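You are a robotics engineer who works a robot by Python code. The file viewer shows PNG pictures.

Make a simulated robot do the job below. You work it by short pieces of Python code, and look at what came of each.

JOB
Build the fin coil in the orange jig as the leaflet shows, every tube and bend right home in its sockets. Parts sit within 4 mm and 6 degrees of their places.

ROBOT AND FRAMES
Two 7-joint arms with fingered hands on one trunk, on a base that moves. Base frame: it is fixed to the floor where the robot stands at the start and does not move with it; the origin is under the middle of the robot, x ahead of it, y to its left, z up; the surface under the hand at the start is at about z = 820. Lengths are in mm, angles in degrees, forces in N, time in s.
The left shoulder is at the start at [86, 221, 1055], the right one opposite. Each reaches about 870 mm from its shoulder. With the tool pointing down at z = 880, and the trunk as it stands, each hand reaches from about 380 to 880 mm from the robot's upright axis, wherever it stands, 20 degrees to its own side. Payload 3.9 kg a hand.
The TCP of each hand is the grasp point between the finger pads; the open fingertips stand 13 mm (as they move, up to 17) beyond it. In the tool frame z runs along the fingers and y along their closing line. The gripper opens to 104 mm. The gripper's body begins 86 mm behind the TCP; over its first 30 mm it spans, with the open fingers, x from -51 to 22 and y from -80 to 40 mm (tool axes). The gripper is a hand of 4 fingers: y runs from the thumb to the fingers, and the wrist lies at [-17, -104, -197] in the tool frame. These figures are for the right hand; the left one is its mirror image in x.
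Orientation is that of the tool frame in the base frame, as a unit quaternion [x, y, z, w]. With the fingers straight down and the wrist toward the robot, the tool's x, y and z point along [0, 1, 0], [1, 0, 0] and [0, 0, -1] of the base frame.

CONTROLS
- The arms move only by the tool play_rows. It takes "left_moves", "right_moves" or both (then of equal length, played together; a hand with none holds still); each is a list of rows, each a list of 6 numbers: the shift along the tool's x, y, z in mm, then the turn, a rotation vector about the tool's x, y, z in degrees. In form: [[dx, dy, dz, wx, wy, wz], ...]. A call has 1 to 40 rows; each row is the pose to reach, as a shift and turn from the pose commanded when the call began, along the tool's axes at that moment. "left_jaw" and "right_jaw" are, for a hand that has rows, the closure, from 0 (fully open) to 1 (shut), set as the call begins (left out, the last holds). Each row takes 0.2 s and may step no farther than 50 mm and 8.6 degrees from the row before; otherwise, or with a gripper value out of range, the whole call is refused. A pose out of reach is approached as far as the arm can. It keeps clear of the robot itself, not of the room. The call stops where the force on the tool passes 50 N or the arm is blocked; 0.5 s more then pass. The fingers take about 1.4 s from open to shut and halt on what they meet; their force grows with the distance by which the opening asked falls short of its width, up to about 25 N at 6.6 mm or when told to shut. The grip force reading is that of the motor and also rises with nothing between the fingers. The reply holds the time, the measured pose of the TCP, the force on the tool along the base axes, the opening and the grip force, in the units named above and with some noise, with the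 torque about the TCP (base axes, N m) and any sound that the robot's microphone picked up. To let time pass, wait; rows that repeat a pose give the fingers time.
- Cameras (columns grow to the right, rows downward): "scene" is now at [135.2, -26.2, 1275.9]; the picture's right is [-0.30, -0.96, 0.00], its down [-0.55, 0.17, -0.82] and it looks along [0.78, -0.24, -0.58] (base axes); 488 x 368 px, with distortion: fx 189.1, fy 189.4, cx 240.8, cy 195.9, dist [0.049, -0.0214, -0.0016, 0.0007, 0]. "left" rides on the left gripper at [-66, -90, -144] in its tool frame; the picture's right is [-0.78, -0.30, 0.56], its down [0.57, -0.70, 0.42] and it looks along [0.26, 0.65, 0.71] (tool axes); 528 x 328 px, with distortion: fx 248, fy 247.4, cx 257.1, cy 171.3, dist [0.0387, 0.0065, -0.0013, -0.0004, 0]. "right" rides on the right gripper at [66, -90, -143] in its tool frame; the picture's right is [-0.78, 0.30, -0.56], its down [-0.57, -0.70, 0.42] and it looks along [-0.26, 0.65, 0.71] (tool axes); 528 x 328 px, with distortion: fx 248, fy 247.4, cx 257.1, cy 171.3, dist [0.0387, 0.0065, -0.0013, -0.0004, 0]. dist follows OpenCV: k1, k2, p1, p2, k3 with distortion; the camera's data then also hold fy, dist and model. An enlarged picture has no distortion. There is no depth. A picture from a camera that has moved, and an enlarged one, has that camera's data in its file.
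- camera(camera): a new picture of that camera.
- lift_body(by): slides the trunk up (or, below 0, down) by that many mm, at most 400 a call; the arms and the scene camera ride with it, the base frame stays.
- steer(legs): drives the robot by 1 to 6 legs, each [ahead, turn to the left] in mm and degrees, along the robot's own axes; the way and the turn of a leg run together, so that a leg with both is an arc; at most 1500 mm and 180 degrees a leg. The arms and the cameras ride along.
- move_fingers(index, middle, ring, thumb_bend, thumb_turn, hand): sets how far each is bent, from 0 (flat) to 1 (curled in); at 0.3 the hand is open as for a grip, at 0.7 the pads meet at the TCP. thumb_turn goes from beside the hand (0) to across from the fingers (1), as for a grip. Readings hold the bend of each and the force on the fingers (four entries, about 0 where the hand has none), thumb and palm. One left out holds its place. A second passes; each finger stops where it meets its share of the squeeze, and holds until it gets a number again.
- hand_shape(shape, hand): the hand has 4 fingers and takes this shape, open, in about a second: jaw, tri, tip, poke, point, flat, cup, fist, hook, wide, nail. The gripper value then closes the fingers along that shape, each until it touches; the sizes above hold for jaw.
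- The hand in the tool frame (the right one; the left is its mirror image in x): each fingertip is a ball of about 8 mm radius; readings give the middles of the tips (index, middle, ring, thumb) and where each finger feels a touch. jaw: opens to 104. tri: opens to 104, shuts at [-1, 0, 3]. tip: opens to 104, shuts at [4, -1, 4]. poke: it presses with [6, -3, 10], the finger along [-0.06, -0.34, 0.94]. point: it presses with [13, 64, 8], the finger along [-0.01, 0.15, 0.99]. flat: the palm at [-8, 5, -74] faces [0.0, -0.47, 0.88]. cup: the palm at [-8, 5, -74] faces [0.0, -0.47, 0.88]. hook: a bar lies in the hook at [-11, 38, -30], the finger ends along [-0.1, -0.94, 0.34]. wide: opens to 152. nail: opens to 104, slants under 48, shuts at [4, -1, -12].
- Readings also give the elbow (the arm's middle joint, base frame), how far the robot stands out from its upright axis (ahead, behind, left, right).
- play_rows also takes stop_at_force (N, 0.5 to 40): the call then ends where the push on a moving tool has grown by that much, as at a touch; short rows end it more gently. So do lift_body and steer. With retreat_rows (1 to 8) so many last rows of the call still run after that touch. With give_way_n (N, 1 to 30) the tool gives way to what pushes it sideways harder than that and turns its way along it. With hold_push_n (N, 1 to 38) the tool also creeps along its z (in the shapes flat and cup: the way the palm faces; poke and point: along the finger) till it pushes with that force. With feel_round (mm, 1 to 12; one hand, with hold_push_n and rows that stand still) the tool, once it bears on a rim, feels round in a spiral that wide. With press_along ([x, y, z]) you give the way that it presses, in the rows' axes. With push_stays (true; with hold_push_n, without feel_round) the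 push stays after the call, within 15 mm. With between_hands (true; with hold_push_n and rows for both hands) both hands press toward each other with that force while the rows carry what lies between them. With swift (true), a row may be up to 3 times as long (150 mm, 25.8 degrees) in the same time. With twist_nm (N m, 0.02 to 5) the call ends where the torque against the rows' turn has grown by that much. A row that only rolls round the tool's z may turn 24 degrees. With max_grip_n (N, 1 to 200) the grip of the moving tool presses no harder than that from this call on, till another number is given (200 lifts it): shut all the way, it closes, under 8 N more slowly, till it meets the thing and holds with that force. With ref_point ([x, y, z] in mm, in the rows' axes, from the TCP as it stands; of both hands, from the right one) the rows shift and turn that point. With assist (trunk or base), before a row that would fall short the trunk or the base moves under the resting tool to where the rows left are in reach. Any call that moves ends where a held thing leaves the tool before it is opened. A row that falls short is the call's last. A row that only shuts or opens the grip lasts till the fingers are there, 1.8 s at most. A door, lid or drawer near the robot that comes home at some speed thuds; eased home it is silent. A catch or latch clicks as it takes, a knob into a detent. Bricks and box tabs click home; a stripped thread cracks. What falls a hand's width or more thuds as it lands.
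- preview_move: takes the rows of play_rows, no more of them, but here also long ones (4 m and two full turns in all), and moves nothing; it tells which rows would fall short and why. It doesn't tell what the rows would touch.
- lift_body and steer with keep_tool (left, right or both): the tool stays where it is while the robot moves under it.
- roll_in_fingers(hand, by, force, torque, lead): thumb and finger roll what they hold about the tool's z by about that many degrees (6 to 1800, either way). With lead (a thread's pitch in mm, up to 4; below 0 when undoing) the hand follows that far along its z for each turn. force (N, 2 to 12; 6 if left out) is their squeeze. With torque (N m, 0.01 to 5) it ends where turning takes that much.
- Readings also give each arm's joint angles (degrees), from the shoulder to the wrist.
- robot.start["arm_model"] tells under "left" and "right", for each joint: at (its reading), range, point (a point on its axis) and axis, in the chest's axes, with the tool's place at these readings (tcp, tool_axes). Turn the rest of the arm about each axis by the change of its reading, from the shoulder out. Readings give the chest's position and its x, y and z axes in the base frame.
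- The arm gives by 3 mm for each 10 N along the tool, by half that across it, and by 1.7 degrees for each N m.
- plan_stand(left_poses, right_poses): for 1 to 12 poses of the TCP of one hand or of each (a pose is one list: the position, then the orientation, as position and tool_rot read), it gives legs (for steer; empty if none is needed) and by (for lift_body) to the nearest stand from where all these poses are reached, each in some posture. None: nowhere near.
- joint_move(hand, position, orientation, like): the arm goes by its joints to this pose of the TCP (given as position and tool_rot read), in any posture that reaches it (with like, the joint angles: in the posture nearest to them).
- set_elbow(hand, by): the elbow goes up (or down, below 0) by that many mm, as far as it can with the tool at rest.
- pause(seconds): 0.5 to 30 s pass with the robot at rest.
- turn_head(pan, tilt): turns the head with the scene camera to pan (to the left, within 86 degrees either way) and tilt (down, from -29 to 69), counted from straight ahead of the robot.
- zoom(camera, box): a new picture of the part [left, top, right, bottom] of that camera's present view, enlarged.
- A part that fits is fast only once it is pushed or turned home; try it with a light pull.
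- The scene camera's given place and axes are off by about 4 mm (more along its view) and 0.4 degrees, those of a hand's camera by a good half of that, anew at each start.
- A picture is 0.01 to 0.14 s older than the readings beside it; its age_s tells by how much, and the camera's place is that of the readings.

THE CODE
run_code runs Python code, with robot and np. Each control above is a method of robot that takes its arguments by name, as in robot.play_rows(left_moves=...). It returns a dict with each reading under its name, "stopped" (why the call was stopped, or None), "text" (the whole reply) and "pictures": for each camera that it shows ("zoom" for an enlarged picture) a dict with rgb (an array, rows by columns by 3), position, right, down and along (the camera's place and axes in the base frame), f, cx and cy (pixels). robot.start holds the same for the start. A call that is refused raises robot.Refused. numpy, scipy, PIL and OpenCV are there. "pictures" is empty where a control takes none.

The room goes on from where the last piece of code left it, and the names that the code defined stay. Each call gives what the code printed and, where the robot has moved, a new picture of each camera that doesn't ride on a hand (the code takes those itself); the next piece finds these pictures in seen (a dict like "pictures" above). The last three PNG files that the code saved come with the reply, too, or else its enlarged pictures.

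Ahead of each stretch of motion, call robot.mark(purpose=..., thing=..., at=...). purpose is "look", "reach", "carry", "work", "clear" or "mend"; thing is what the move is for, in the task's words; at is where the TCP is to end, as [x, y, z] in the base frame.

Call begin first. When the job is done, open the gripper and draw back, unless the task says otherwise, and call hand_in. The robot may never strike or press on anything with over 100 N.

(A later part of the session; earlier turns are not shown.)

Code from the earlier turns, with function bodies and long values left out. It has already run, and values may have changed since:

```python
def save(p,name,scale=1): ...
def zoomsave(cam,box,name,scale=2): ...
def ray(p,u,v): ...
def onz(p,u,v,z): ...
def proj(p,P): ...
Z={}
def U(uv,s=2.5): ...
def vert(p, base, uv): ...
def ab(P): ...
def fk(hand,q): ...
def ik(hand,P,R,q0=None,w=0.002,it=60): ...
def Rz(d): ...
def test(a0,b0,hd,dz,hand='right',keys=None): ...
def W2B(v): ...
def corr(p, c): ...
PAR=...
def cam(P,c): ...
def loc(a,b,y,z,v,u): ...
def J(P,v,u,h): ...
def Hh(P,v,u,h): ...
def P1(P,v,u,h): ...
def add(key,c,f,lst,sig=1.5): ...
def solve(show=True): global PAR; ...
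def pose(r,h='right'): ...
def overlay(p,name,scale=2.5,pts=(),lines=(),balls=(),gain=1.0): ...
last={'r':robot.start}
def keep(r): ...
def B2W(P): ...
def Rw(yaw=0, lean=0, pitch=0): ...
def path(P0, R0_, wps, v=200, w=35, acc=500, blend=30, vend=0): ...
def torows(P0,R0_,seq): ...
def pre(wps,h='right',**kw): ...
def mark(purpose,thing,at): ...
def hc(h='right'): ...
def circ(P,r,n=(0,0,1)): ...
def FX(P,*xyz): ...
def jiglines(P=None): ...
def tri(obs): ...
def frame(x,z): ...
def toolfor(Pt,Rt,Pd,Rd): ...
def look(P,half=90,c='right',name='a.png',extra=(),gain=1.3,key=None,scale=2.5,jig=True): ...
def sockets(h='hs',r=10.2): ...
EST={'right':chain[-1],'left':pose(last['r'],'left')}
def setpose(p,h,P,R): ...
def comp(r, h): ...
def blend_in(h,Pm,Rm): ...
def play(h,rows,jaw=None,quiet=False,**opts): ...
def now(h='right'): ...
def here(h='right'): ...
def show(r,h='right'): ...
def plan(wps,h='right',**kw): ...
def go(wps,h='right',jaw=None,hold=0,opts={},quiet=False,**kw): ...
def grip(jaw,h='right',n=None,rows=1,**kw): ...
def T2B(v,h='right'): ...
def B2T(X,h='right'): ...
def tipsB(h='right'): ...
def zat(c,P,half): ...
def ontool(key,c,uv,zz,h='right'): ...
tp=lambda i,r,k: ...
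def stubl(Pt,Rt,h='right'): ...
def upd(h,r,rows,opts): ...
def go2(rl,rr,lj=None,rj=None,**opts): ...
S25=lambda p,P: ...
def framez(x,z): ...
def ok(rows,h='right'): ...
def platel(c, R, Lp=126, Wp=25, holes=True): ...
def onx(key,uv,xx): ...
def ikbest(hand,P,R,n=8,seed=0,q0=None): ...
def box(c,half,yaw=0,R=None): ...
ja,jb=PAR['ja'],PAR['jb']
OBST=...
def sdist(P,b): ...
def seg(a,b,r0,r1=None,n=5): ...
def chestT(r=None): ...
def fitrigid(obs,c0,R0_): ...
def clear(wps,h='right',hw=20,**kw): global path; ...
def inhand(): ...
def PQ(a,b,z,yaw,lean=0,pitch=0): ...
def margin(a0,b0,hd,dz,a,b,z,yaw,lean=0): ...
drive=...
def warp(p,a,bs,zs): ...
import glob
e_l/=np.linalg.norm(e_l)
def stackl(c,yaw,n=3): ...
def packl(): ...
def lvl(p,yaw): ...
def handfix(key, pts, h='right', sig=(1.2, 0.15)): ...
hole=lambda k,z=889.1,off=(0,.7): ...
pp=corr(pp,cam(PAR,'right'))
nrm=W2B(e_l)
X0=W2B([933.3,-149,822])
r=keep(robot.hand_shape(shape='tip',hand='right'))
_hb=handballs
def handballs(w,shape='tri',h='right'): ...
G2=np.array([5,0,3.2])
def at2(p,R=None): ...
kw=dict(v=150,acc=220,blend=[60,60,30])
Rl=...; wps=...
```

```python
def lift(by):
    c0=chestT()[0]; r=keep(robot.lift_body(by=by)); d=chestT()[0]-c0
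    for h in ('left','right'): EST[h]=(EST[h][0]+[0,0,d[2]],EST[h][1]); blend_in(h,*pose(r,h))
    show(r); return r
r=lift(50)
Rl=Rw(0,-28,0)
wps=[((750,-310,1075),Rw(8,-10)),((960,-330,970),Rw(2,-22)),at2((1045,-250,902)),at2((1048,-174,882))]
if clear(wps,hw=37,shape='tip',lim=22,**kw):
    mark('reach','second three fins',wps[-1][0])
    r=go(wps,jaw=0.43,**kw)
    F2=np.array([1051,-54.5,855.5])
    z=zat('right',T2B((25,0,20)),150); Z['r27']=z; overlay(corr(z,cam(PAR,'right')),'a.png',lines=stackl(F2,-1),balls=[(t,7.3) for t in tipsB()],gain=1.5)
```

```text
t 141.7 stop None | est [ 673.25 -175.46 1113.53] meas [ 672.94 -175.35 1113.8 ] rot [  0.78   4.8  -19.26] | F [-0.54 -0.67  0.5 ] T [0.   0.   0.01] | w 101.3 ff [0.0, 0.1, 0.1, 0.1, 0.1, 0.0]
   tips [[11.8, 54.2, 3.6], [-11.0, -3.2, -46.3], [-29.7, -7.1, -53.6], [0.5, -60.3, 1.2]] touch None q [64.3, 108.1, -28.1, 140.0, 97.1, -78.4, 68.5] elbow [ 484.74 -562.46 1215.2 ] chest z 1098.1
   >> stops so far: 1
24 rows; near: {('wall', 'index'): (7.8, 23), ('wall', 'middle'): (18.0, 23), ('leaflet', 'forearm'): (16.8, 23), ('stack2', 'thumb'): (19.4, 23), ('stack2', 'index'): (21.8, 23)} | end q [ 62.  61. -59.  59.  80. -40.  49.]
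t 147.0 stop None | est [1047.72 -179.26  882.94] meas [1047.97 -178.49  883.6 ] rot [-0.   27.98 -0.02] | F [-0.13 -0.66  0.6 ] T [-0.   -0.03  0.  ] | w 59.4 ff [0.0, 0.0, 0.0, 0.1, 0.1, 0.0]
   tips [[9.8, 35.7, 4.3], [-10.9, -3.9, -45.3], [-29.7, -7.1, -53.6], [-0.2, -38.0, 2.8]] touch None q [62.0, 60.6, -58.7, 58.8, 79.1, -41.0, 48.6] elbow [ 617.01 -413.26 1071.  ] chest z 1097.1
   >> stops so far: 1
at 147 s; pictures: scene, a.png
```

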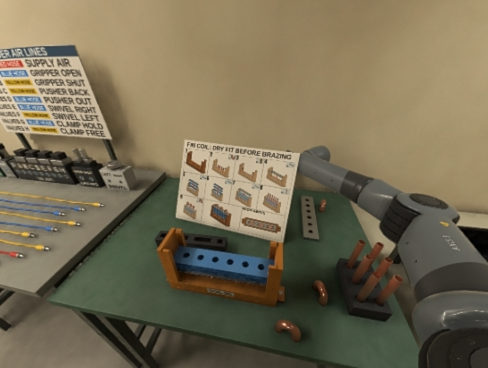

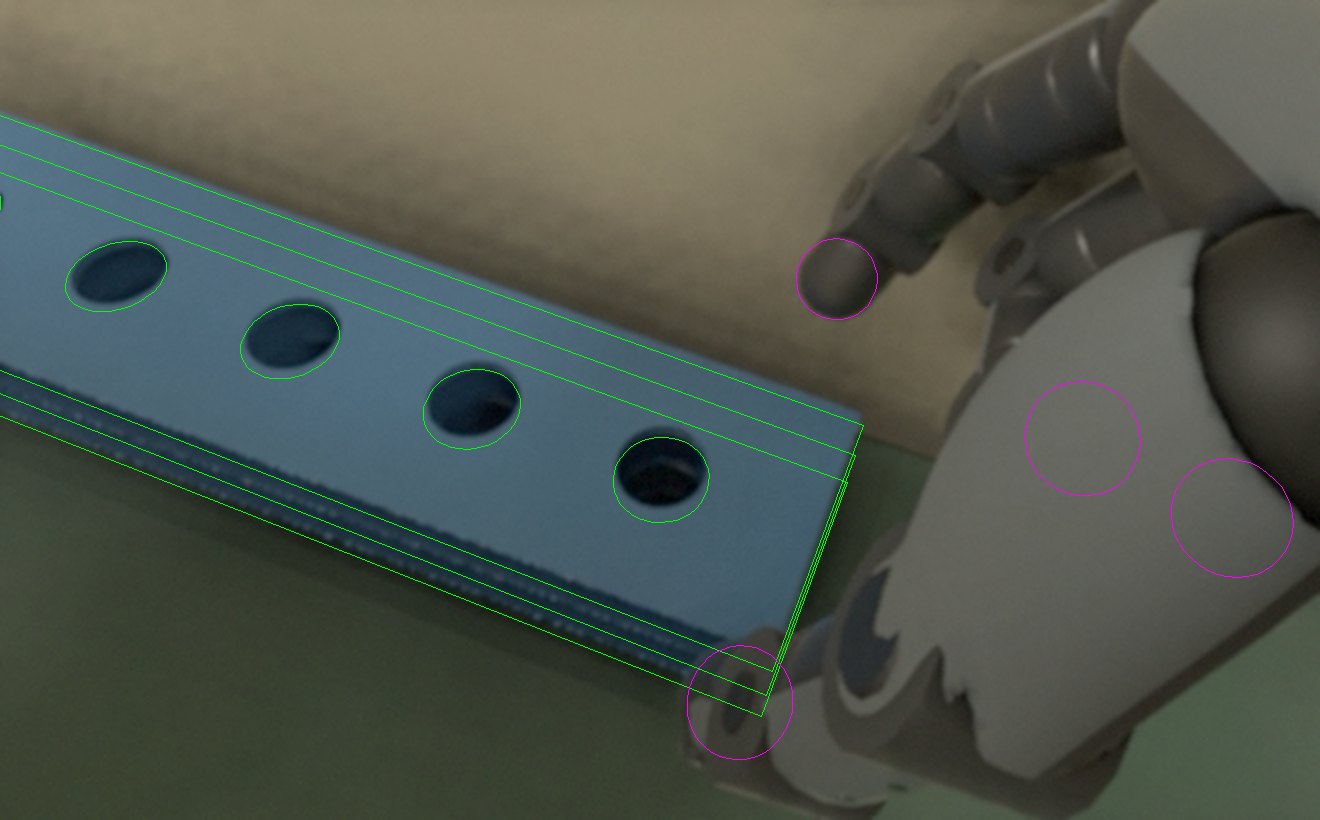

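```python
pr=corr(Z['r27'],cam(PAR,'right')); Hs=np.array([B2W(onz(pr,*U(uv),855.5)) for uv in ((118,271),(291,336),(471,399),(661,467))]); print(Hs,B2W(onz(pr,*U((860,414)),855.5)))
k_=np.polyfit(Hs[:,1],Hs[:,0],1); y2=-np.degrees(np.arctan(k_[0])); bc2=np.mean(Hs[:,1]+np.array([-19,19,57,95])); F2=np.array([np.polyval(k_,bc2),bc2,855.5]); print(F2,y2)
Rl=Rw(-3,-28,2.5); G2=np.array([4.65,-1.4,3.55]); bg=bc2-126+12; ag=np.polyval(k_,bg)
wps=[at2((ag,bg,868)),at2((ag,bg,831.0))]; print(wps[-1][0])
if clear(wps,hw=36,shape='tip',lim=15,skip=('stack2','table')):
    mark('reach','second three fins',wps[-1][0])
    r=go(wps,v=40,w=10,blend=3,opts=dict(stop_at_force=3))
    if r['stopped'] is None or here()[2]<wps[-1][0][2]+1.2:
        r=grip(0.6,n=5,rows=3)
    z=zat('right',T2B((25,0,0)),170); Z['r28']=z; overlay(corr(z,cam(PAR,'right')),'a.png',lines=stackl(F2,y2),balls=[(t,7.3) for t in tipsB()],gain=1.5)
```

```text
[[1052.34  -34.99  855.5 ]
 [1051.56  -72.94  855.5 ]
 [1051.67 -110.31  855.5 ]
 [1051.49 -148.46  855.5 ]] [1076.01 -179.45  855.5 ]
[1052.01  -53.68  855.5 ] -0.3738683599808732
[1052.41 -173.52  831.89]
4 rows; near: {('leaflet', 'forearm'): (12.1, 1), ('wall', 'index'): (2.6, 2), ('wall', 'middle'): (13.9, 3)} | end q [ 61.  54. -60.  50.  79. -39.  49.]
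t 148.7 stop stopped in row 4 (right hand): the force on the tool changed by as much as was asked; the commanded pose now lies on the row's line, as far along as the tool got | est [1052.07 -174.28  866.06] meas [1051.73 -174.52  866.1 ] rot [ 1.54 27.99  3.57] | F [-2.44  0.56 -1.3 ] T [ 0.01 -0.05 -0.01] | w 59.8 ff [2.5, 0.1, 0.0, 0.0, 0.0, 0.0]
   tips [[9.8, 35.7, 4.3], [-10.9, -3.9, -45.3], [-29.7, -7.1, -53.6], [-0.2, -38.0, 2.8]] touch [[13.3, 53.0, -36.0], None, None, None] q [62.7, 56.9, -59.4, 54.0, 78.0, -41.9, 51.0] elbow [ 620.17 -401.98 1065.8 ] chest z 1097.0
   >> stops so far: 1
   >> stopped in row 4 (right hand): the force on the tool changed by as much as was asked; the commanded pose now lies on the row's line, as far along as the tool got
at 149 s; pictures: scene, a.png
```

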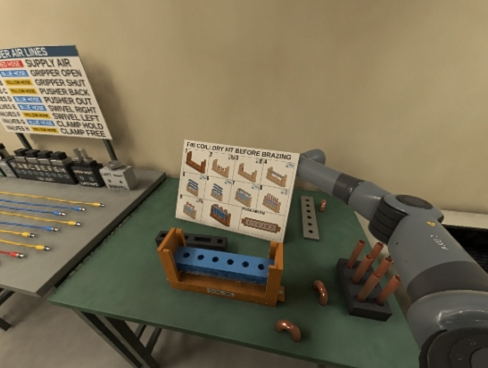

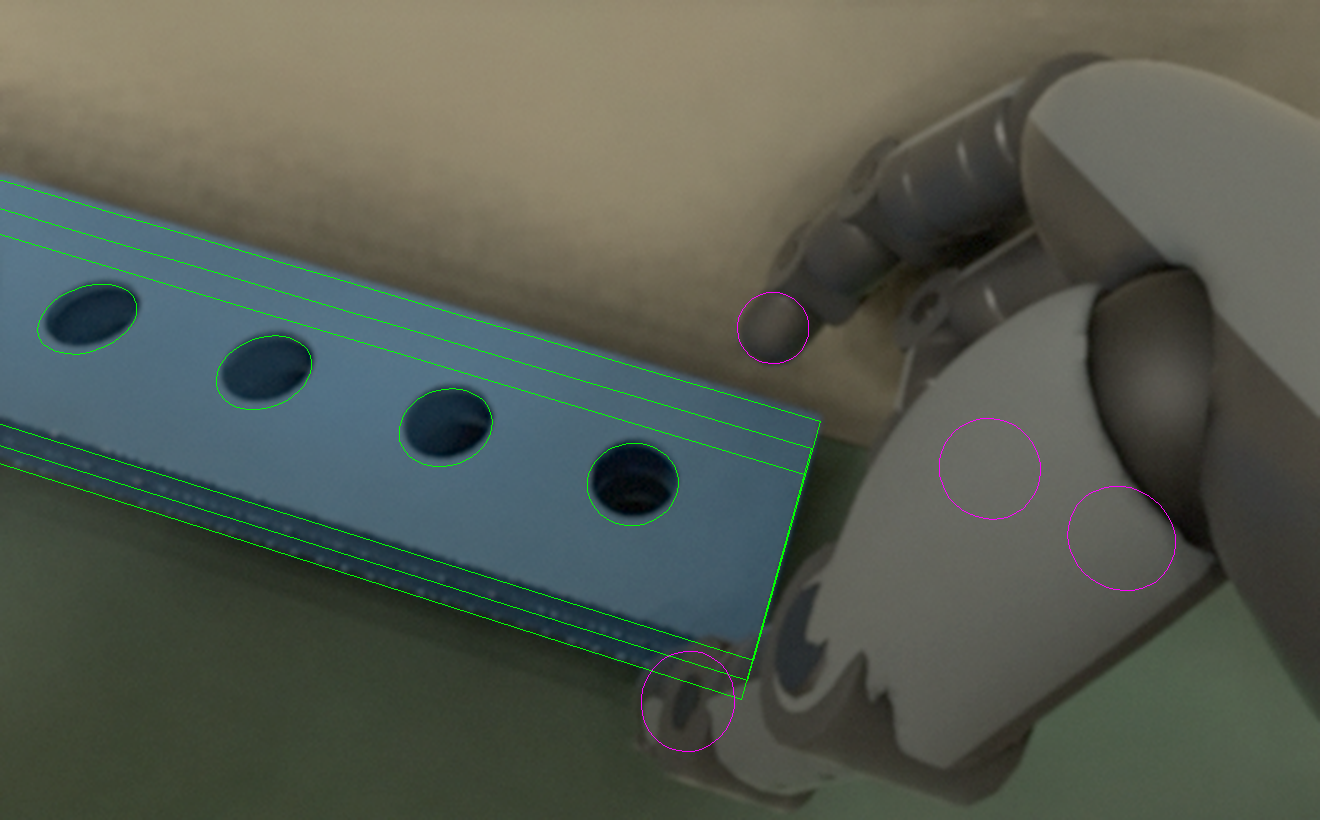

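```python
import inspect
print(OBST)
print(here())
```

```text
{'base': (array([566.8 , -42.13, 839.5 ]), array([ 36. , 140. ,  18.8]), array([[1., 0., 0.],
       [0., 1., 0.],
       [0., 0., 1.]])), 'wallL': (array([566.8 ,  91.07, 899.  ]), array([36. ,  6.7, 79. ]), array([[1., 0., 0.],
       [0., 1., 0.],
       [0., 0., 1.]])), 'wallR': (array([ 566.8 , -175.33,  899.  ]), array([36. ,  6.7, 79. ]), array([[1., 0., 0.],
       [0., 1., 0.],
       [0., 0., 1.]])), 'rail11': (array([597.8 ,  77.27, 899.  ]), array([ 4.8,  7.1, 79. ]), array([[1., 0., 0.],
       [0., 1., 0.],
       [0., 0., 1.]])), 'rail1-1': (array([535.8 ,  77.27, 899.  ]), array([ 4.8,  7.1, 79. ]), array([[1., 0., 0.],
       [0., 1., 0.],
       [0., 0., 1.]])), 'rail-11': (array([ 597.8 , -161.53,  899.  ]), array([ 4.8,  7.1, 79. ]), array([[1., 0., 0.],
       [0., 1., 0.],
       [0., 0., 1.]])), 'rail-1-1': (array([ 535.8 , -161.53,  899.  ]), array([ 4.8,  7.1, 79. ]), array([[1., 0., 0.],
       [0., 1., 0.],
       [0., 0., 1.]])), 'holder': (array([677. ,  95.5, 839.5]), array([ 19.5, 114.5,  18.8]), array([[ 1.  , -0.05,  0.  ],
       [ 0.05,  1.  ,  0.  ],
       [ 0.  ,  0.  ,  1.  ]])), 'leaflet': (array([843.75, -12.15, 954.25]), array([  3.  , 210.  , 150.59]), array([[ 0.86,  0.13,  0.5 ],
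       [-0.11,  0.99, -0.06],
       [-0.5 ,  0.  ,  0.86]])), 'rack': (array([ 609., -397.,  840.]), array([69., 41., 20.]), array([[1., 0., 0.],
       [0., 1., 0.],
       [0., 0., 1.]])), 'tubes': (array([ 610., -397.,  890.]), array([54., 29., 68.]), array([[1., 0., 0.],
       [0., 1., 0.],
       [0., 0., 1.]])), 'crate': (array([ 640., -790.,  880.]), array([190., 250.,  70.]), array([[1., 0., 0.],
       [0., 1., 0.],
       [0., 0., 1.]])), 'table': (array([770., -38., 800.]), array([325. , 442. ,  20.6]), array([[1., 0., 0.],
       [0., 1., 0.],
       [0., 0., 1.]])), 'wall': (array([1161.,    0., 1000.]), array([  50., 1500., 1000.]), array([[1., 0., 0.],
       [0., 1., 0.],
       [0., 0., 1.]])), 'plate2': (array([ 898.7, -300.3,  826.5]), array([126. ,  25. ,   5.8]), array([[ 1.  ,  0.04,  0.  ],
       [-0.04,  1.  , -0.  ],
       [-0.  ,  0.  ,  1.  ]])), 'bend3': (array([ 961., -361.,  843.]), array([30., 10., 23.]), array([[ 0.98,  0.17,  0.  ],
       [-0.17,  0.98, -0.  ],
       [-0.  ,  0.  ,  1.  ]])), 'stack2': (array([1051. ,  -54.5,  838. ]), array([ 25. , 126. ,  17.5]), array([[ 1.  ,  0.02,  0.  ],
       [-0.02,  1.  , -0.  ],
       [-0.  ,  0.  ,  1.  ]])), 'prop': (array([870.,  -5., 880.]), array([ 45., 140.,  60.]), array([[ 0.99,  0.13,  0.  ],
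       [-0.13,  0.99, -0.  ],
       [-0.  ,  0.  ,  1.  ]])), 'coil': (array([566.8 , -42.13, 900.  ]), array([ 25., 126.,  24.]), array([[1., 0., 0.],
       [0., 1., 0.],
       [0., 0., 1.]]))}
[1052.44 -174.46  866.45]
at 149 s; pictures: none, as the robot has not moved
```

```python
from PIL import Image
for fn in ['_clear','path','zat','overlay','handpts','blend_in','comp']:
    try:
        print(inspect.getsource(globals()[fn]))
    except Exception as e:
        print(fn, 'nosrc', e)
p=robot.camera(camera='right')['pictures']['right']
Image.fromarray(p['rgb']).resize((1056,656),Image.LANCZOS).save('a.png')
p=robot.camera(camera='scene')['pictures']['scene']
Image.fromarray(p['rgb']).resize((1220,920),Image.LANCZOS).save('b.png')
show(last['r'])
```

```text
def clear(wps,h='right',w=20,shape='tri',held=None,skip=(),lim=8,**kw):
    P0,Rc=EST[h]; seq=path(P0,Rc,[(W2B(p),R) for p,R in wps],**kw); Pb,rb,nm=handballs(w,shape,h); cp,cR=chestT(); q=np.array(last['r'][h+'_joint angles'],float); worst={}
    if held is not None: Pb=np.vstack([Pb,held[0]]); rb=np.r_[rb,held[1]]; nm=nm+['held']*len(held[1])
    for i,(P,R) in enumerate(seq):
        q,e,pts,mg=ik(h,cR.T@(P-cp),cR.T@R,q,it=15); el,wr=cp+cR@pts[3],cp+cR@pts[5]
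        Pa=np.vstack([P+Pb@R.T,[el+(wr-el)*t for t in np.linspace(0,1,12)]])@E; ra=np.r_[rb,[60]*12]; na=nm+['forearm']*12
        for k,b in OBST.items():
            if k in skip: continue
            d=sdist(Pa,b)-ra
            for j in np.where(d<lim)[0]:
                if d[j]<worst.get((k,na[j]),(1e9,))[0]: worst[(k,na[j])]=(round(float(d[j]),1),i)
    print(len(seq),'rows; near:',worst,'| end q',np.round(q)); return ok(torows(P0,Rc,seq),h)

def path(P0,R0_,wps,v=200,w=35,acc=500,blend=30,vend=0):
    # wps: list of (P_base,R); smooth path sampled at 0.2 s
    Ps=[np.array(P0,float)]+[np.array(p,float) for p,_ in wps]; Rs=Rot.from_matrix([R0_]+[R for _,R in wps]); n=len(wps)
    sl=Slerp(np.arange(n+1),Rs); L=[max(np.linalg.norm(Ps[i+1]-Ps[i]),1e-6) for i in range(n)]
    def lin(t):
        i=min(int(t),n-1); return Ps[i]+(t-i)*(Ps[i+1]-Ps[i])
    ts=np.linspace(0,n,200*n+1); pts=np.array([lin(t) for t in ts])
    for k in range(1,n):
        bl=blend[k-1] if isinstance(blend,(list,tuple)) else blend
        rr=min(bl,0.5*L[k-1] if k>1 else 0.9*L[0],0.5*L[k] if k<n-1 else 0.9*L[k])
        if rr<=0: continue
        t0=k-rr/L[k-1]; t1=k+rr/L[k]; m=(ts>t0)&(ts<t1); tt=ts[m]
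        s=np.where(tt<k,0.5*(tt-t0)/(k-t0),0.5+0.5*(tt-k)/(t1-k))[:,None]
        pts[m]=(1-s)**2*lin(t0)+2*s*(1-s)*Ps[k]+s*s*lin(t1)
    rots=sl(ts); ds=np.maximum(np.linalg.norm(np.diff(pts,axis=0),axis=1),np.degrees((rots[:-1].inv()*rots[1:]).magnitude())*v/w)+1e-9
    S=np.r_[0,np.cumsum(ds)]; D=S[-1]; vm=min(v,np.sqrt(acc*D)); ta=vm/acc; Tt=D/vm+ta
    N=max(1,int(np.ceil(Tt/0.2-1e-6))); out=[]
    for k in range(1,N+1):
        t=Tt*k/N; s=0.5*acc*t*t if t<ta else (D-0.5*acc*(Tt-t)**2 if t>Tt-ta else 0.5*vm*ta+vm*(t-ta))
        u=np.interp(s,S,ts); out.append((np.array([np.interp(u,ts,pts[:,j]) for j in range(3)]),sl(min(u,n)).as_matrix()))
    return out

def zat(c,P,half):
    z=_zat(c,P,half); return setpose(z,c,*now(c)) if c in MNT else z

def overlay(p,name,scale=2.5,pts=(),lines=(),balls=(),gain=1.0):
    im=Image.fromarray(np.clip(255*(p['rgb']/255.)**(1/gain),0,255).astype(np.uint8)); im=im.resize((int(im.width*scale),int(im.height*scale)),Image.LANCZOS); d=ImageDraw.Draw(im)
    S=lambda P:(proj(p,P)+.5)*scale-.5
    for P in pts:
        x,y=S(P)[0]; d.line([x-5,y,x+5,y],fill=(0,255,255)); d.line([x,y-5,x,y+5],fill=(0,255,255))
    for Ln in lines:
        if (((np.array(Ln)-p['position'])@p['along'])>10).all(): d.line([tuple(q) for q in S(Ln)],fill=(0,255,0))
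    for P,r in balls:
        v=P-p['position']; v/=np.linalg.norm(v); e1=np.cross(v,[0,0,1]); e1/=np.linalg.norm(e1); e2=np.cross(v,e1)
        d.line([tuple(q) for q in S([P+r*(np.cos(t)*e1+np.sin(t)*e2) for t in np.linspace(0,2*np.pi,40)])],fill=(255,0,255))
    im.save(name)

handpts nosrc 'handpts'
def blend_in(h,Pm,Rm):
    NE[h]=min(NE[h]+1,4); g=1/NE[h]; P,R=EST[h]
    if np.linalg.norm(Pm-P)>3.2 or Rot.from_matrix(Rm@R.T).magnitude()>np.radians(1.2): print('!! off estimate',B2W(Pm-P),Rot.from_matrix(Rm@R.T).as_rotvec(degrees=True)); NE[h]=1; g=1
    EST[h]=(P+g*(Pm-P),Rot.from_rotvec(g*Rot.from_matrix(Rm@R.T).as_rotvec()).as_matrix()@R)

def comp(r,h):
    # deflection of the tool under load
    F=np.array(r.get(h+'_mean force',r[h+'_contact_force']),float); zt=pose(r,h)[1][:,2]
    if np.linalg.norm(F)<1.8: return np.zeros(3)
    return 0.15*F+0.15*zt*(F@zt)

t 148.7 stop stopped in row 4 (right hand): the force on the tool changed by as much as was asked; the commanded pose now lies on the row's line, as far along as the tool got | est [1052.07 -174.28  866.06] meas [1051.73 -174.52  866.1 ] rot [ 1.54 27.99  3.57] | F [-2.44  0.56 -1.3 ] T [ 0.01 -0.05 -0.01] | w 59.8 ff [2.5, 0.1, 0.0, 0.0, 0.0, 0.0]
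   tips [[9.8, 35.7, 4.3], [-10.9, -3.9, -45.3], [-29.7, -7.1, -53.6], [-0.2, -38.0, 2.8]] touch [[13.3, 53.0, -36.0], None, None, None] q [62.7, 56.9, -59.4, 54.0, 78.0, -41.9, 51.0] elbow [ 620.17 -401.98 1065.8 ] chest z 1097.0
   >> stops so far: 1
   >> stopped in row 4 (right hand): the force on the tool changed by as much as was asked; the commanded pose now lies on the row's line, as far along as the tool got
at 149 s; pictures: a.png, b.png
```

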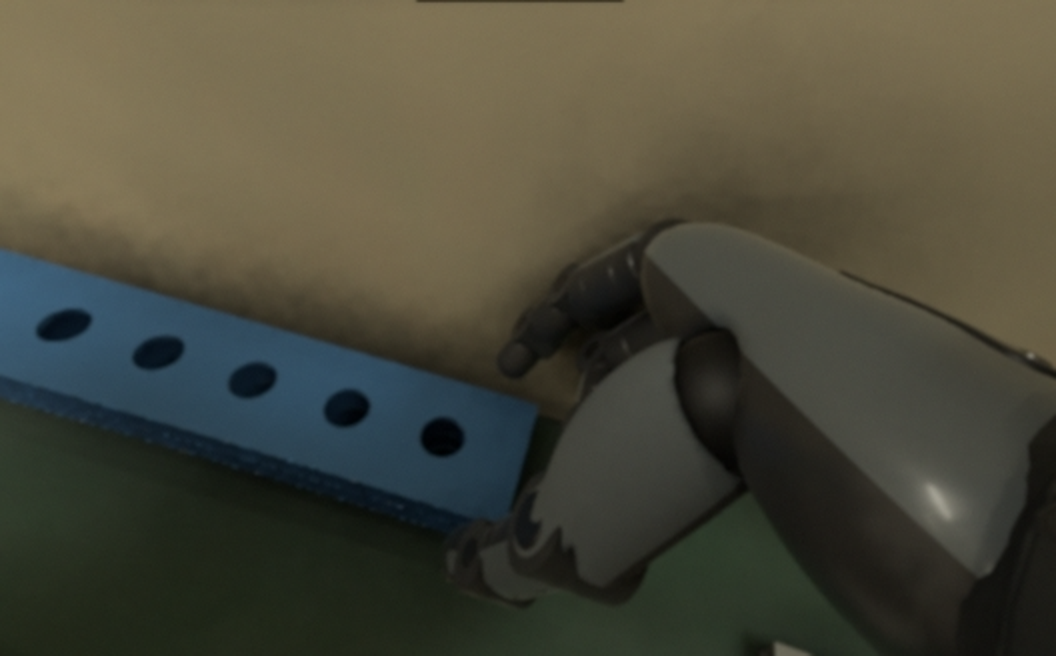

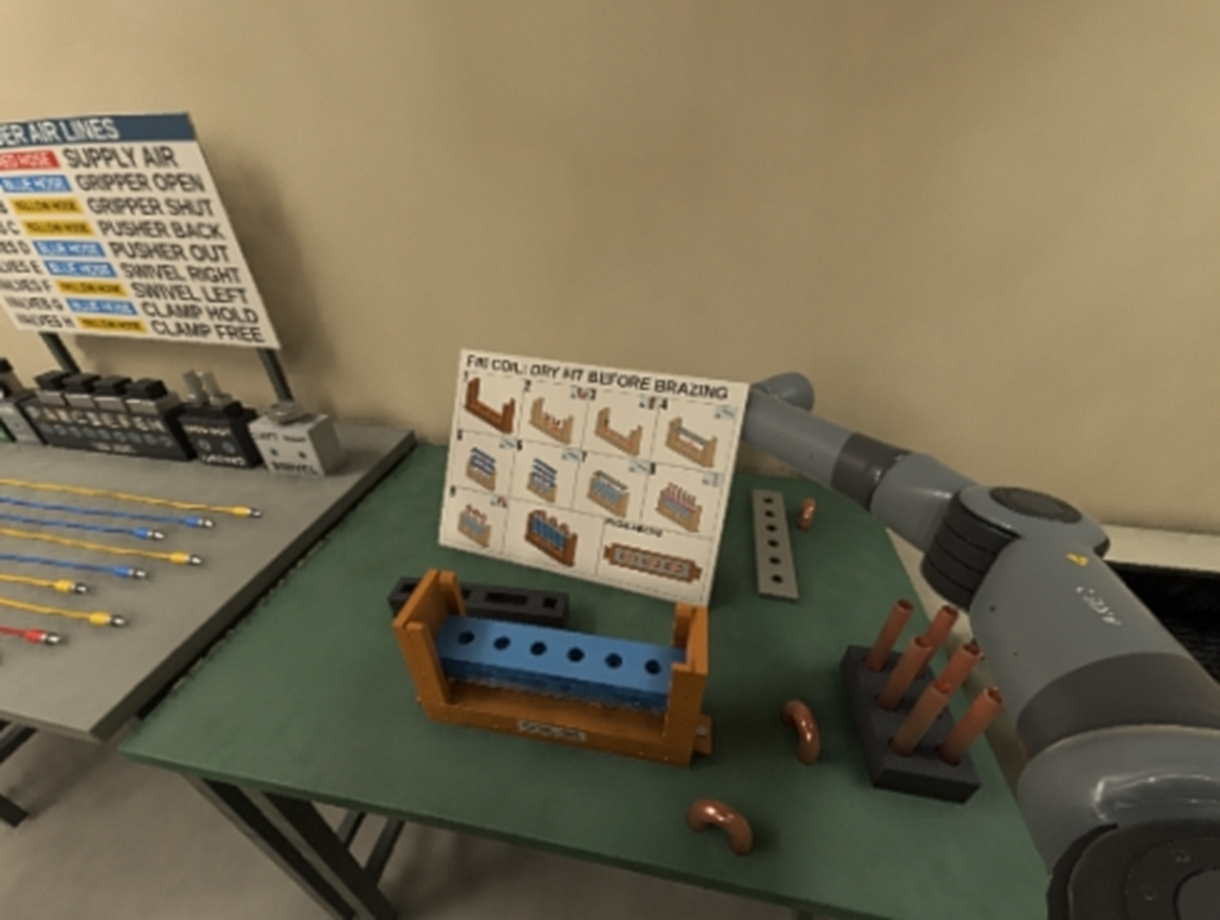

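```python
P,R=now()
kn=np.array([13.3,53,-36.]); 
print('knuckle',B2W(P+R@kn),'idx',B2W(P+R@np.array([9.8,35.7,4.3])),'thumb',B2W(P+R@np.array([-0.2,-38,2.8])))
print(ag,bg,G2)
for yaw,lean,pitch in [(-3,-28,2.5),(-3,-28,0),(-3,-28,-2),(-3,-30,-3),(-3,-32,-4),(-6,-30,-2),(0,-30,-3)]:
    Rr=Rw(yaw,lean,pitch); p,_=at2((ag,bg,831.0),Rr); Pb=W2B(p)
    print((yaw,lean,pitch),'kn',B2W(Pb+Rr@kn).round(1),'idx',B2W(Pb+Rr@np.array([9.8,35.7,4.3])).round(1),'th',B2W(Pb+Rr@np.array([-0.2,-38,2.8])).round(1))
    clear([(p,Rr)],hw=36,shape='tip',lim=15,skip=('wall',))
```

```text
knuckle [1106.23 -182.3   901.91] idx [1088.3  -165.53  865.4 ] thumb [1014.12 -171.11  865.04]
1051.2697678199231 -167.6760484882824 [ 4.65 -1.4   3.55]
(-3, -28, 2.5) kn [1106.7 -181.5  867.6] idx [1088.6 -164.7  831.1] th [1014.4 -170.4  831. ]
3 rows; near: {('leaflet', 'forearm'): (12.6, 0), ('stack2', 'thumb'): (-1.0, 1), ('stack2', 'index'): (6.8, 2), ('table', 'thumb'): (2.2, 2), ('table', 'index'): (2.4, 2), ('stack2', 'middle'): (8.6, 2)} | end q [ 61.  54. -60.  50.  78. -39.  49.]
(-3, -28, 0) kn [1105.  -181.4  870. ] idx [1088.6 -164.7  832.8] th [1014.5 -170.4  829.4]
3 rows; near: {('leaflet', 'forearm'): (12.8, 0), ('stack2', 'thumb'): (-1.0, 2), ('stack2', 'index'): (6.8, 2), ('table', 'thumb'): (0.6, 2), ('table', 'index'): (4.0, 2), ('stack2', 'middle'): (8.6, 2)} | end q [ 60.  56. -61.  54.  75. -36.  53.]
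(-3, -28, -2) kn [1103.6 -181.4  871.9] idx [1088.5 -164.7  834. ] th [1014.6 -170.4  828.1]
3 rows; near: {('leaflet', 'forearm'): (13.0, 0), ('stack2', 'thumb'): (-1.1, 2), ('stack2', 'index'): (6.7, 2), ('table', 'thumb'): (-0.6, 2), ('table', 'index'): (5.3, 2), ('stack2', 'middle'): (8.6, 2)} | end q [ 58.  57. -61.  57.  71. -34.  56.]
(-3, -30, -3) kn [1102.9 -182.7  872.4] idx [1088.4 -164.8  834.9] th [1014.6 -170.3  827.3]
3 rows; near: {('leaflet', 'forearm'): (14.4, 0), ('stack2', 'thumb'): (-1.1, 2), ('stack2', 'index'): (6.6, 2), ('table', 'thumb'): (-1.3, 2), ('table', 'index'): (6.1, 2), ('stack2', 'middle'): (9.3, 2)} | end q [ 57.  58. -61.  58.  71. -31.  57.]
(-3, -32, -4) kn [1102.1 -184.   872.8] idx [1088.3 -164.8  835.7] th [1014.7 -170.3  826.5]
3 rows; near: {('stack2', 'thumb'): (-1.2, 2), ('stack2', 'index'): (6.5, 2), ('table', 'thumb'): (-2.1, 2), ('table', 'index'): (6.9, 2), ('stack2', 'middle'): (10.0, 2), ('tubes', 'forearm'): (12.3, 2)} | end q [ 56.  58. -60.  59.  71. -29.  58.]
(-6, -30, -2) kn [1102.7 -185.4  871.5] idx [1088.6 -166.7  834.2] th [1014.5 -168.4  827.9]
3 rows; near: {('leaflet', 'forearm'): (13.3, 0), ('stack2', 'thumb'): (-1.0, 2), ('stack2', 'index'): (6.8, 2), ('table', 'thumb'): (-0.7, 2), ('table', 'index'): (5.5, 2), ('stack2', 'middle'): (10.0, 2)} | end q [ 57.  58. -62.  59.  67. -32.  64.]
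(0, -30, -3) kn [1103.6 -180.   872.4] idx [1088.2 -162.8  834.9] th [1014.8 -172.3  827.3]
3 rows; near: {('stack2', 'thumb'): (-1.4, 2), ('stack2', 'index'): (6.4, 2), ('table', 'thumb'): (-1.3, 2), ('table', 'index'): (6.1, 2), ('stack2', 'middle'): (8.6, 2)} | end q [ 57.  57. -59.  55.  77. -32.  48.]
at 149 s; pictures: scene
```

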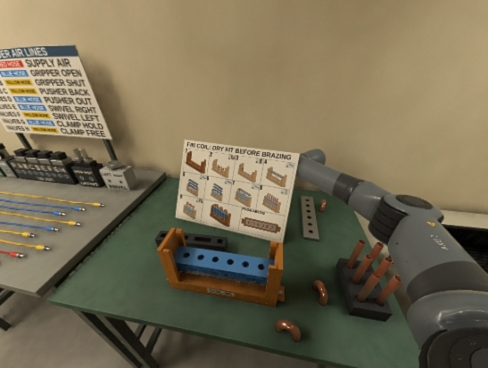

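```python
print(F2,y2)
z=look(W2B([1052,-150,856]),70,name='a.png',extra=stackl(F2,y2) if False else (),key='s2c',jig=False,gain=1.6)
```

```text
[1052.01  -53.68  855.5 ] -0.3738683599808732
at 149 s; pictures: a.png
```

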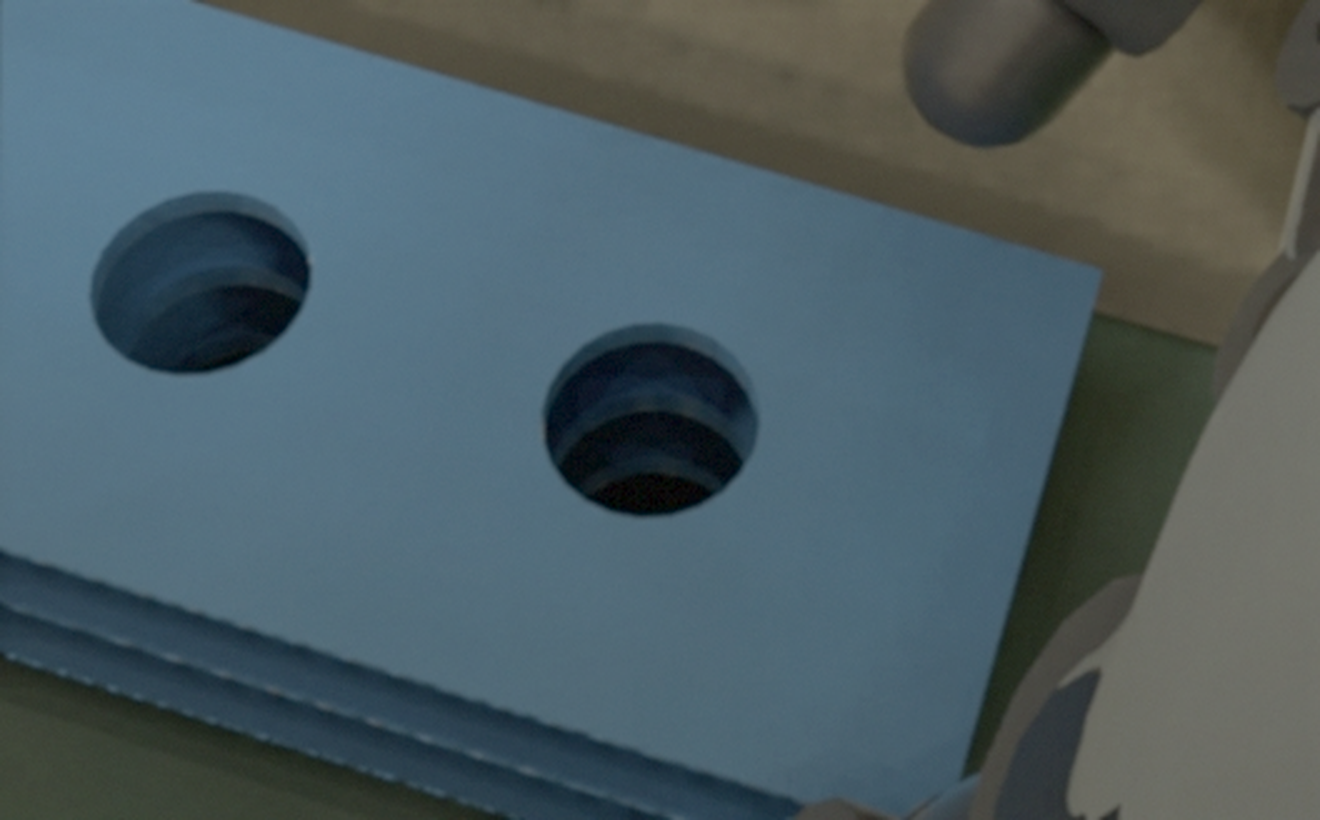

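```python
P,R=now()
z=zat('right',W2B([1052,-165,856]),80)
overlay(corr(z,cam(PAR,'right')),'a.png',2.5,lines=stackl(F2,y2),balls=[(P+R@np.array([9.8,35.7,4.3]),8),(P+R@np.array([-0.2,-38,2.8]),8)],gain=1.6)
```

```text
at 149 s; pictures: a.png
```

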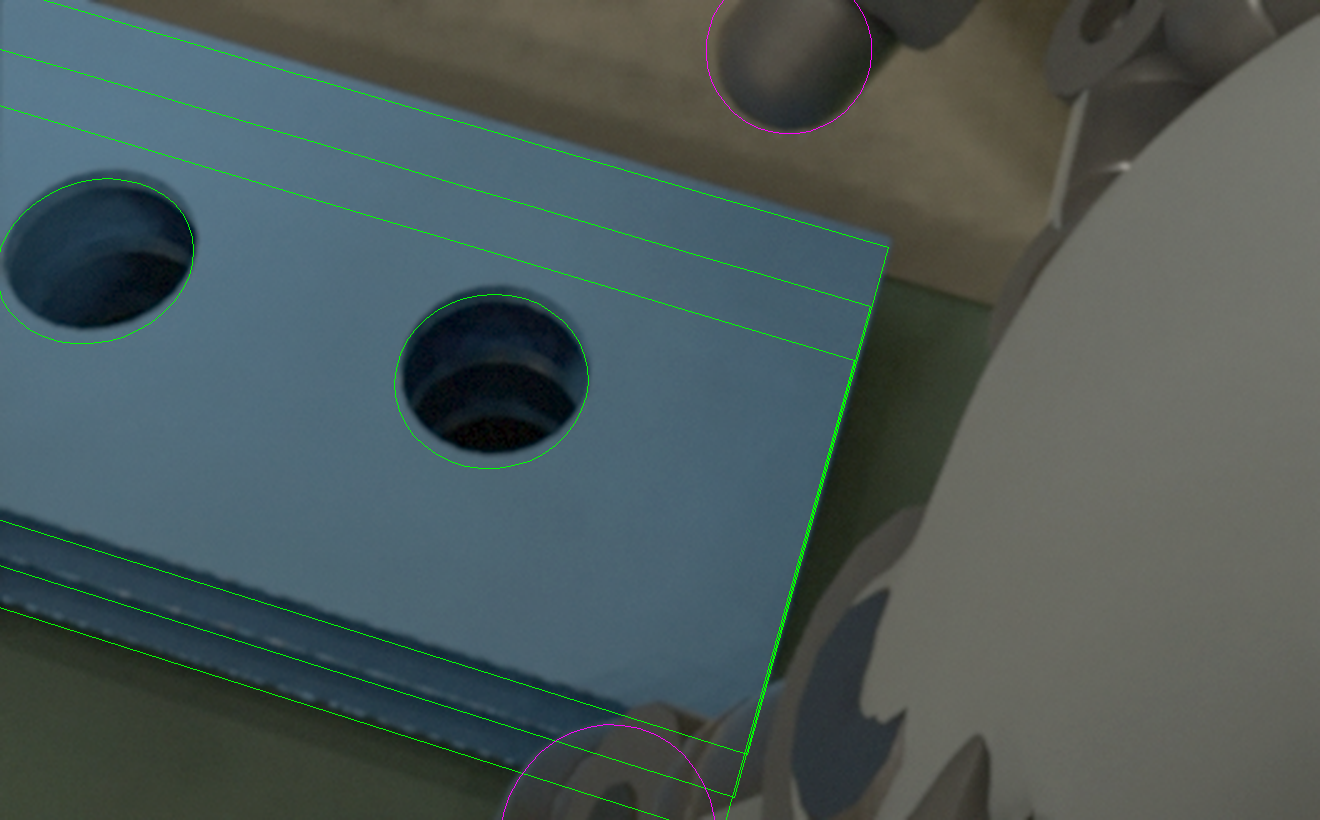

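```python
b=OBST['wall']; OBST['wall']=(np.array([1155.5,0,1000.]),b[1],b[2])
Rl=Rw(-5,-28,1.8)
ag2=1050.0
tg=at2((ag2,bg,831.2))
Pb=W2B(tg[0]); print('kn',B2W(Pb+Rl@kn).round(1),'idx',B2W(Pb+Rl@np.array([9.8,35.7,4.3])).round(1),'th',B2W(Pb+Rl@np.array([-0.2,-38,2.8])).round(1))
wp=[at2((ag2,bg,859.)),tg]
if clear(wp,hw=36,shape='tip',lim=15,skip=('wall',),blend=3):
    mark('reach','fin stack',tg[0])
    r=go(wp,opts=dict(stop_at_force=4),v=60,blend=3)
    P,R=now()
    z=zat('right',W2B([1052,-165,845]),80)
    overlay(corr(z,cam(PAR,'right')),'a.png',2.5,lines=stackl(F2,y2),balls=[(P+R@np.array(last['r']['right_fingertips'][i]),8) for i in (0,3)],gain=1.6)
    print([B2W(P+R@np.array(last['r']['right_fingertips'][i])).round(1) for i in (0,3)])
```

```text
kn [1104.4 -183.4  868.5] idx [1087.4 -166.   831.8] th [1013.1 -169.1  830.7]
3 rows; near: {('leaflet', 'forearm'): (10.1, 0), ('stack2', 'thumb'): (0.4, 2), ('stack2', 'index'): (5.6, 1), ('table', 'thumb'): (1.9, 2), ('table', 'index'): (3.1, 2), ('stack2', 'middle'): (9.1, 2)} | end q [ 60.  56. -61.  54.  74. -38.  56.]
t 150.4 stop None | est [1051.28 -173.33  831.92] meas [1050.89 -172.26  831.8 ] rot [ 0.71 28.11  5.32] | F [0.25 0.59 0.3 ] T [-0.02 -0.01 -0.01] | w 60.6 ff [0.0, 0.1, 0.0, 0.0, 0.4, 0.0]
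   tips [[9.8, 35.7, 4.3], [-10.9, -3.9, -45.3], [-29.7, -7.1, -53.6], [-0.2, -38.0, 2.8]] touch None q [60.1, 55.0, -60.3, 53.2, 74.5, -38.4, 54.9] elbow [ 617.34 -394.15 1049.7 ] chest z 1097.1
   >> stops so far: 1
[array([1087.8, -165.8,  831.5]), array([1013.5, -168.9,  830.7])]
at 150 s; pictures: scene, a.png
```

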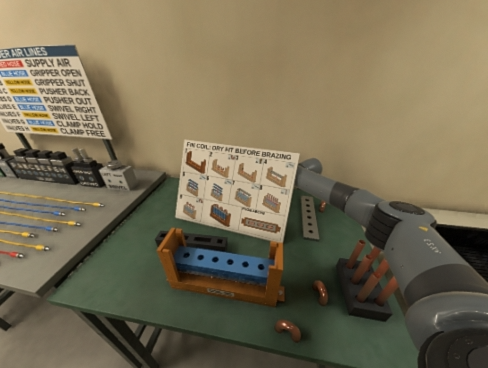

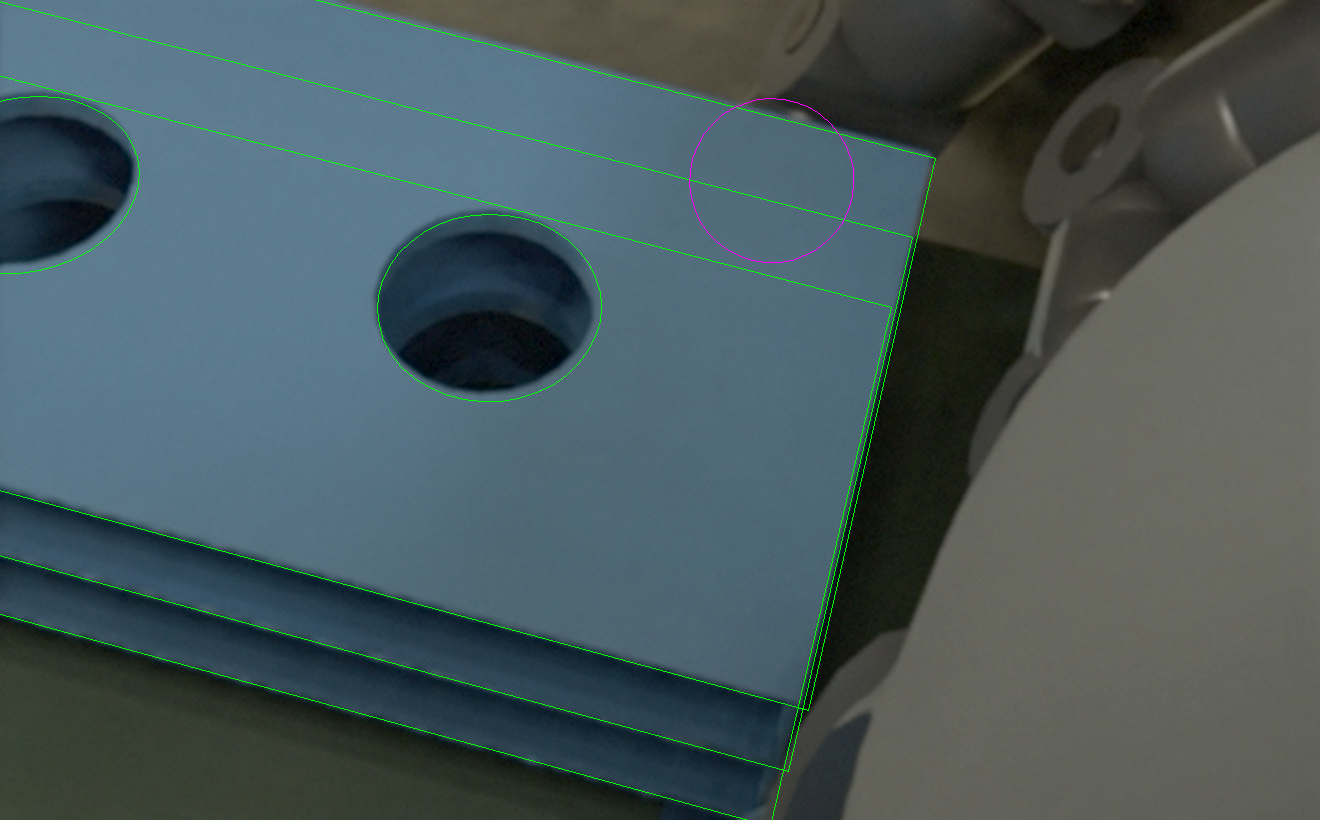

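```python
mark('reach','fin stack',at2((1051.0,bg,830.4))[0])
r=go([at2((1051.0,bg,830.4))],jaw=0.6,hold=1,opts=dict(max_grip_n=5),v=20)
P,R=now()
print([B2W(P+R@np.array(last['r']['right_fingertips'][i])).round(1) for i in (0,3)])
z=zat('right',W2B([1052,-150,845]),110)
overlay(corr(z,cam(PAR,'right')),'a.png',2.5,lines=stackl(F2,y2),balls=[(P+R@np.array(last['r']['right_fingertips'][i]),8) for i in (0,3)],gain=1.6)
```

```text
t 151.3 stop None | est [1051.69 -173.44  831.97] meas [1051.16 -172.5   832.1 ] rot [ 0.54 28.14  5.26] | F [-0.49  0.28  2.3 ] T [0.01 0.05 0.01] | w 47.9 ff [1.9, 0.0, 0.1, 0.0, 3.3, 0.1]
   tips [[8.1, 30.5, 3.5], [-10.1, -2.7, -47.2], [-30.1, -7.4, -54.7], [0.7, -32.9, 3.3]] touch [[8.5, 24.1, 3.8], None, None, [-2.2, -30.3, 7.6]] q [59.8, 55.2, -60.3, 53.6, 74.0, -37.8, 55.4] elbow [ 615.15 -396.33 1050.2 ] chest z 1097.1
   >> stops so far: 1
[array([1082.8, -167.3,  831.7]), array([1019. , -168.4,  830.4])]
at 151 s; pictures: scene, a.png
```

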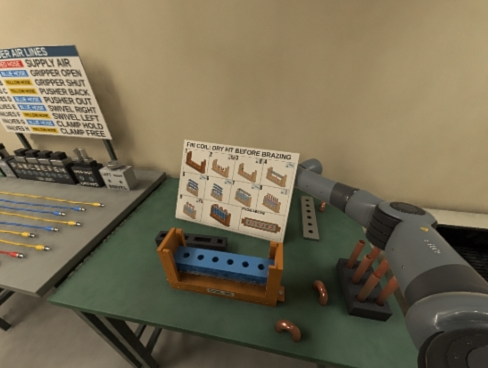

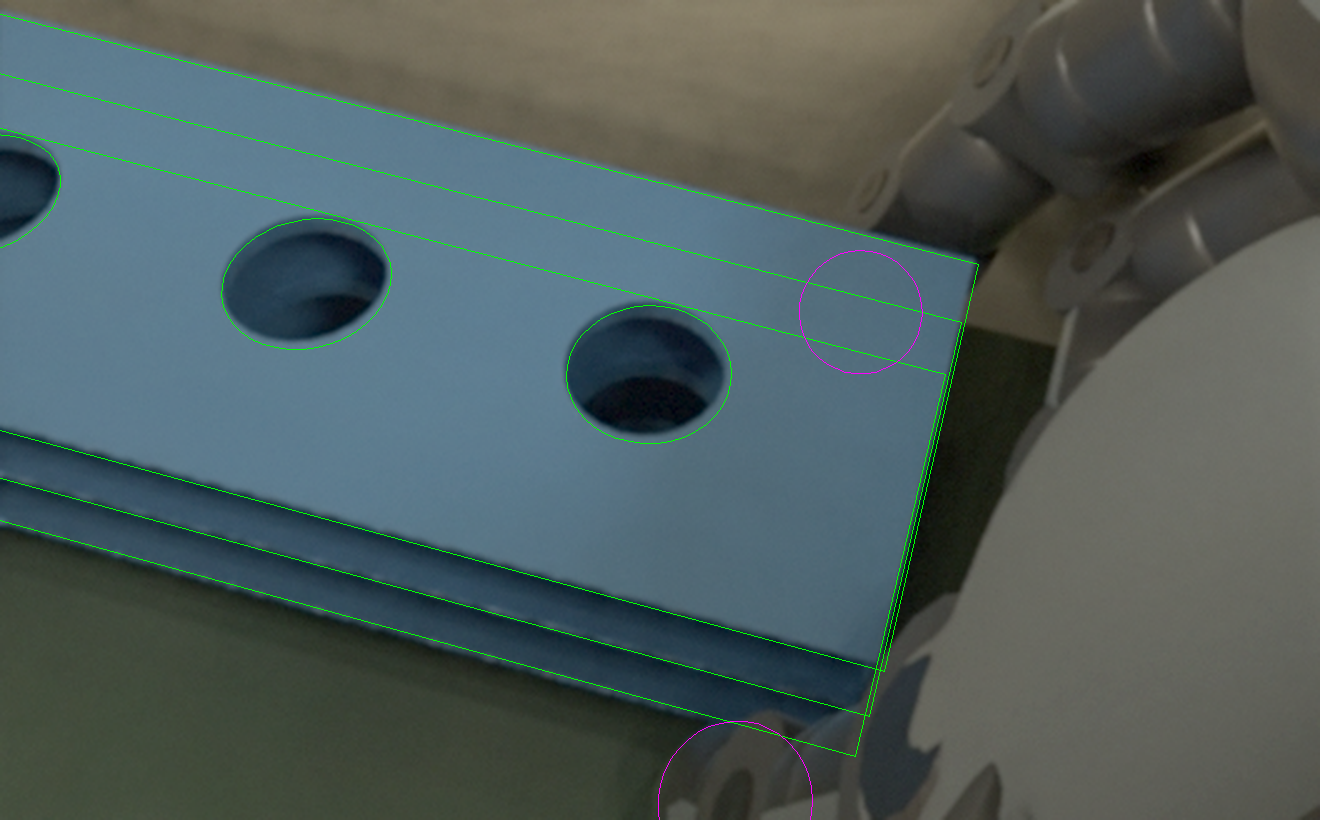

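```python
mark('carry','fin stack',at2((1052.0,bg,835))[0])
p0=here(); Rc=EST['right'][1]
rows=torows(*EST['right'],[(W2B(p0+[0,0,d]),Rc) for d in (0.3,0.7,1.0,2.5,4.5)])
r=play('right',rows,0.65,max_grip_n=5)
P,R=now()
print([B2W(P+R@np.array(last['r']['right_fingertips'][i])).round(1) for i in (0,3)])
z=zat('right',W2B([1052,-150,845]),110)
overlay(corr(z,cam(PAR,'right')),'a.png',2.5,lines=stackl(F2,y2),balls=[(P+R@np.array(last['r']['right_fingertips'][i]),8) for i in (0,3)],gain=1.6)
```

```text
t 152.8 stop None | est [1051.98 -173.5   835.51] meas [1051.98 -173.93  834.9 ] rot [ 0.51 28.16  5.26] | F [-0.57 -0.57  0.5 ] T [-0.    0.04 -0.05] | w 46.4 ff [4.3, 0.0, 0.1, 0.0, 4.2, 0.0]
   tips [[9.2, 28.6, 3.9], [-10.9, -2.4, -56.2], [-30.5, -5.3, -62.8], [-1.0, -33.1, 2.9]] touch [[8.3, 23.3, 3.9], None, None, [-0.4, -25.8, 2.7]] q [60.0, 55.4, -60.2, 53.9, 73.7, -38.1, 55.7] elbow [ 618.36 -397.4  1050.3 ] chest z 1097.0
   >> stops so far: 1
[array([1081.3, -166. ,  835.5]), array([1019. , -170.2,  833.5])]
at 153 s; pictures: scene, a.png
```

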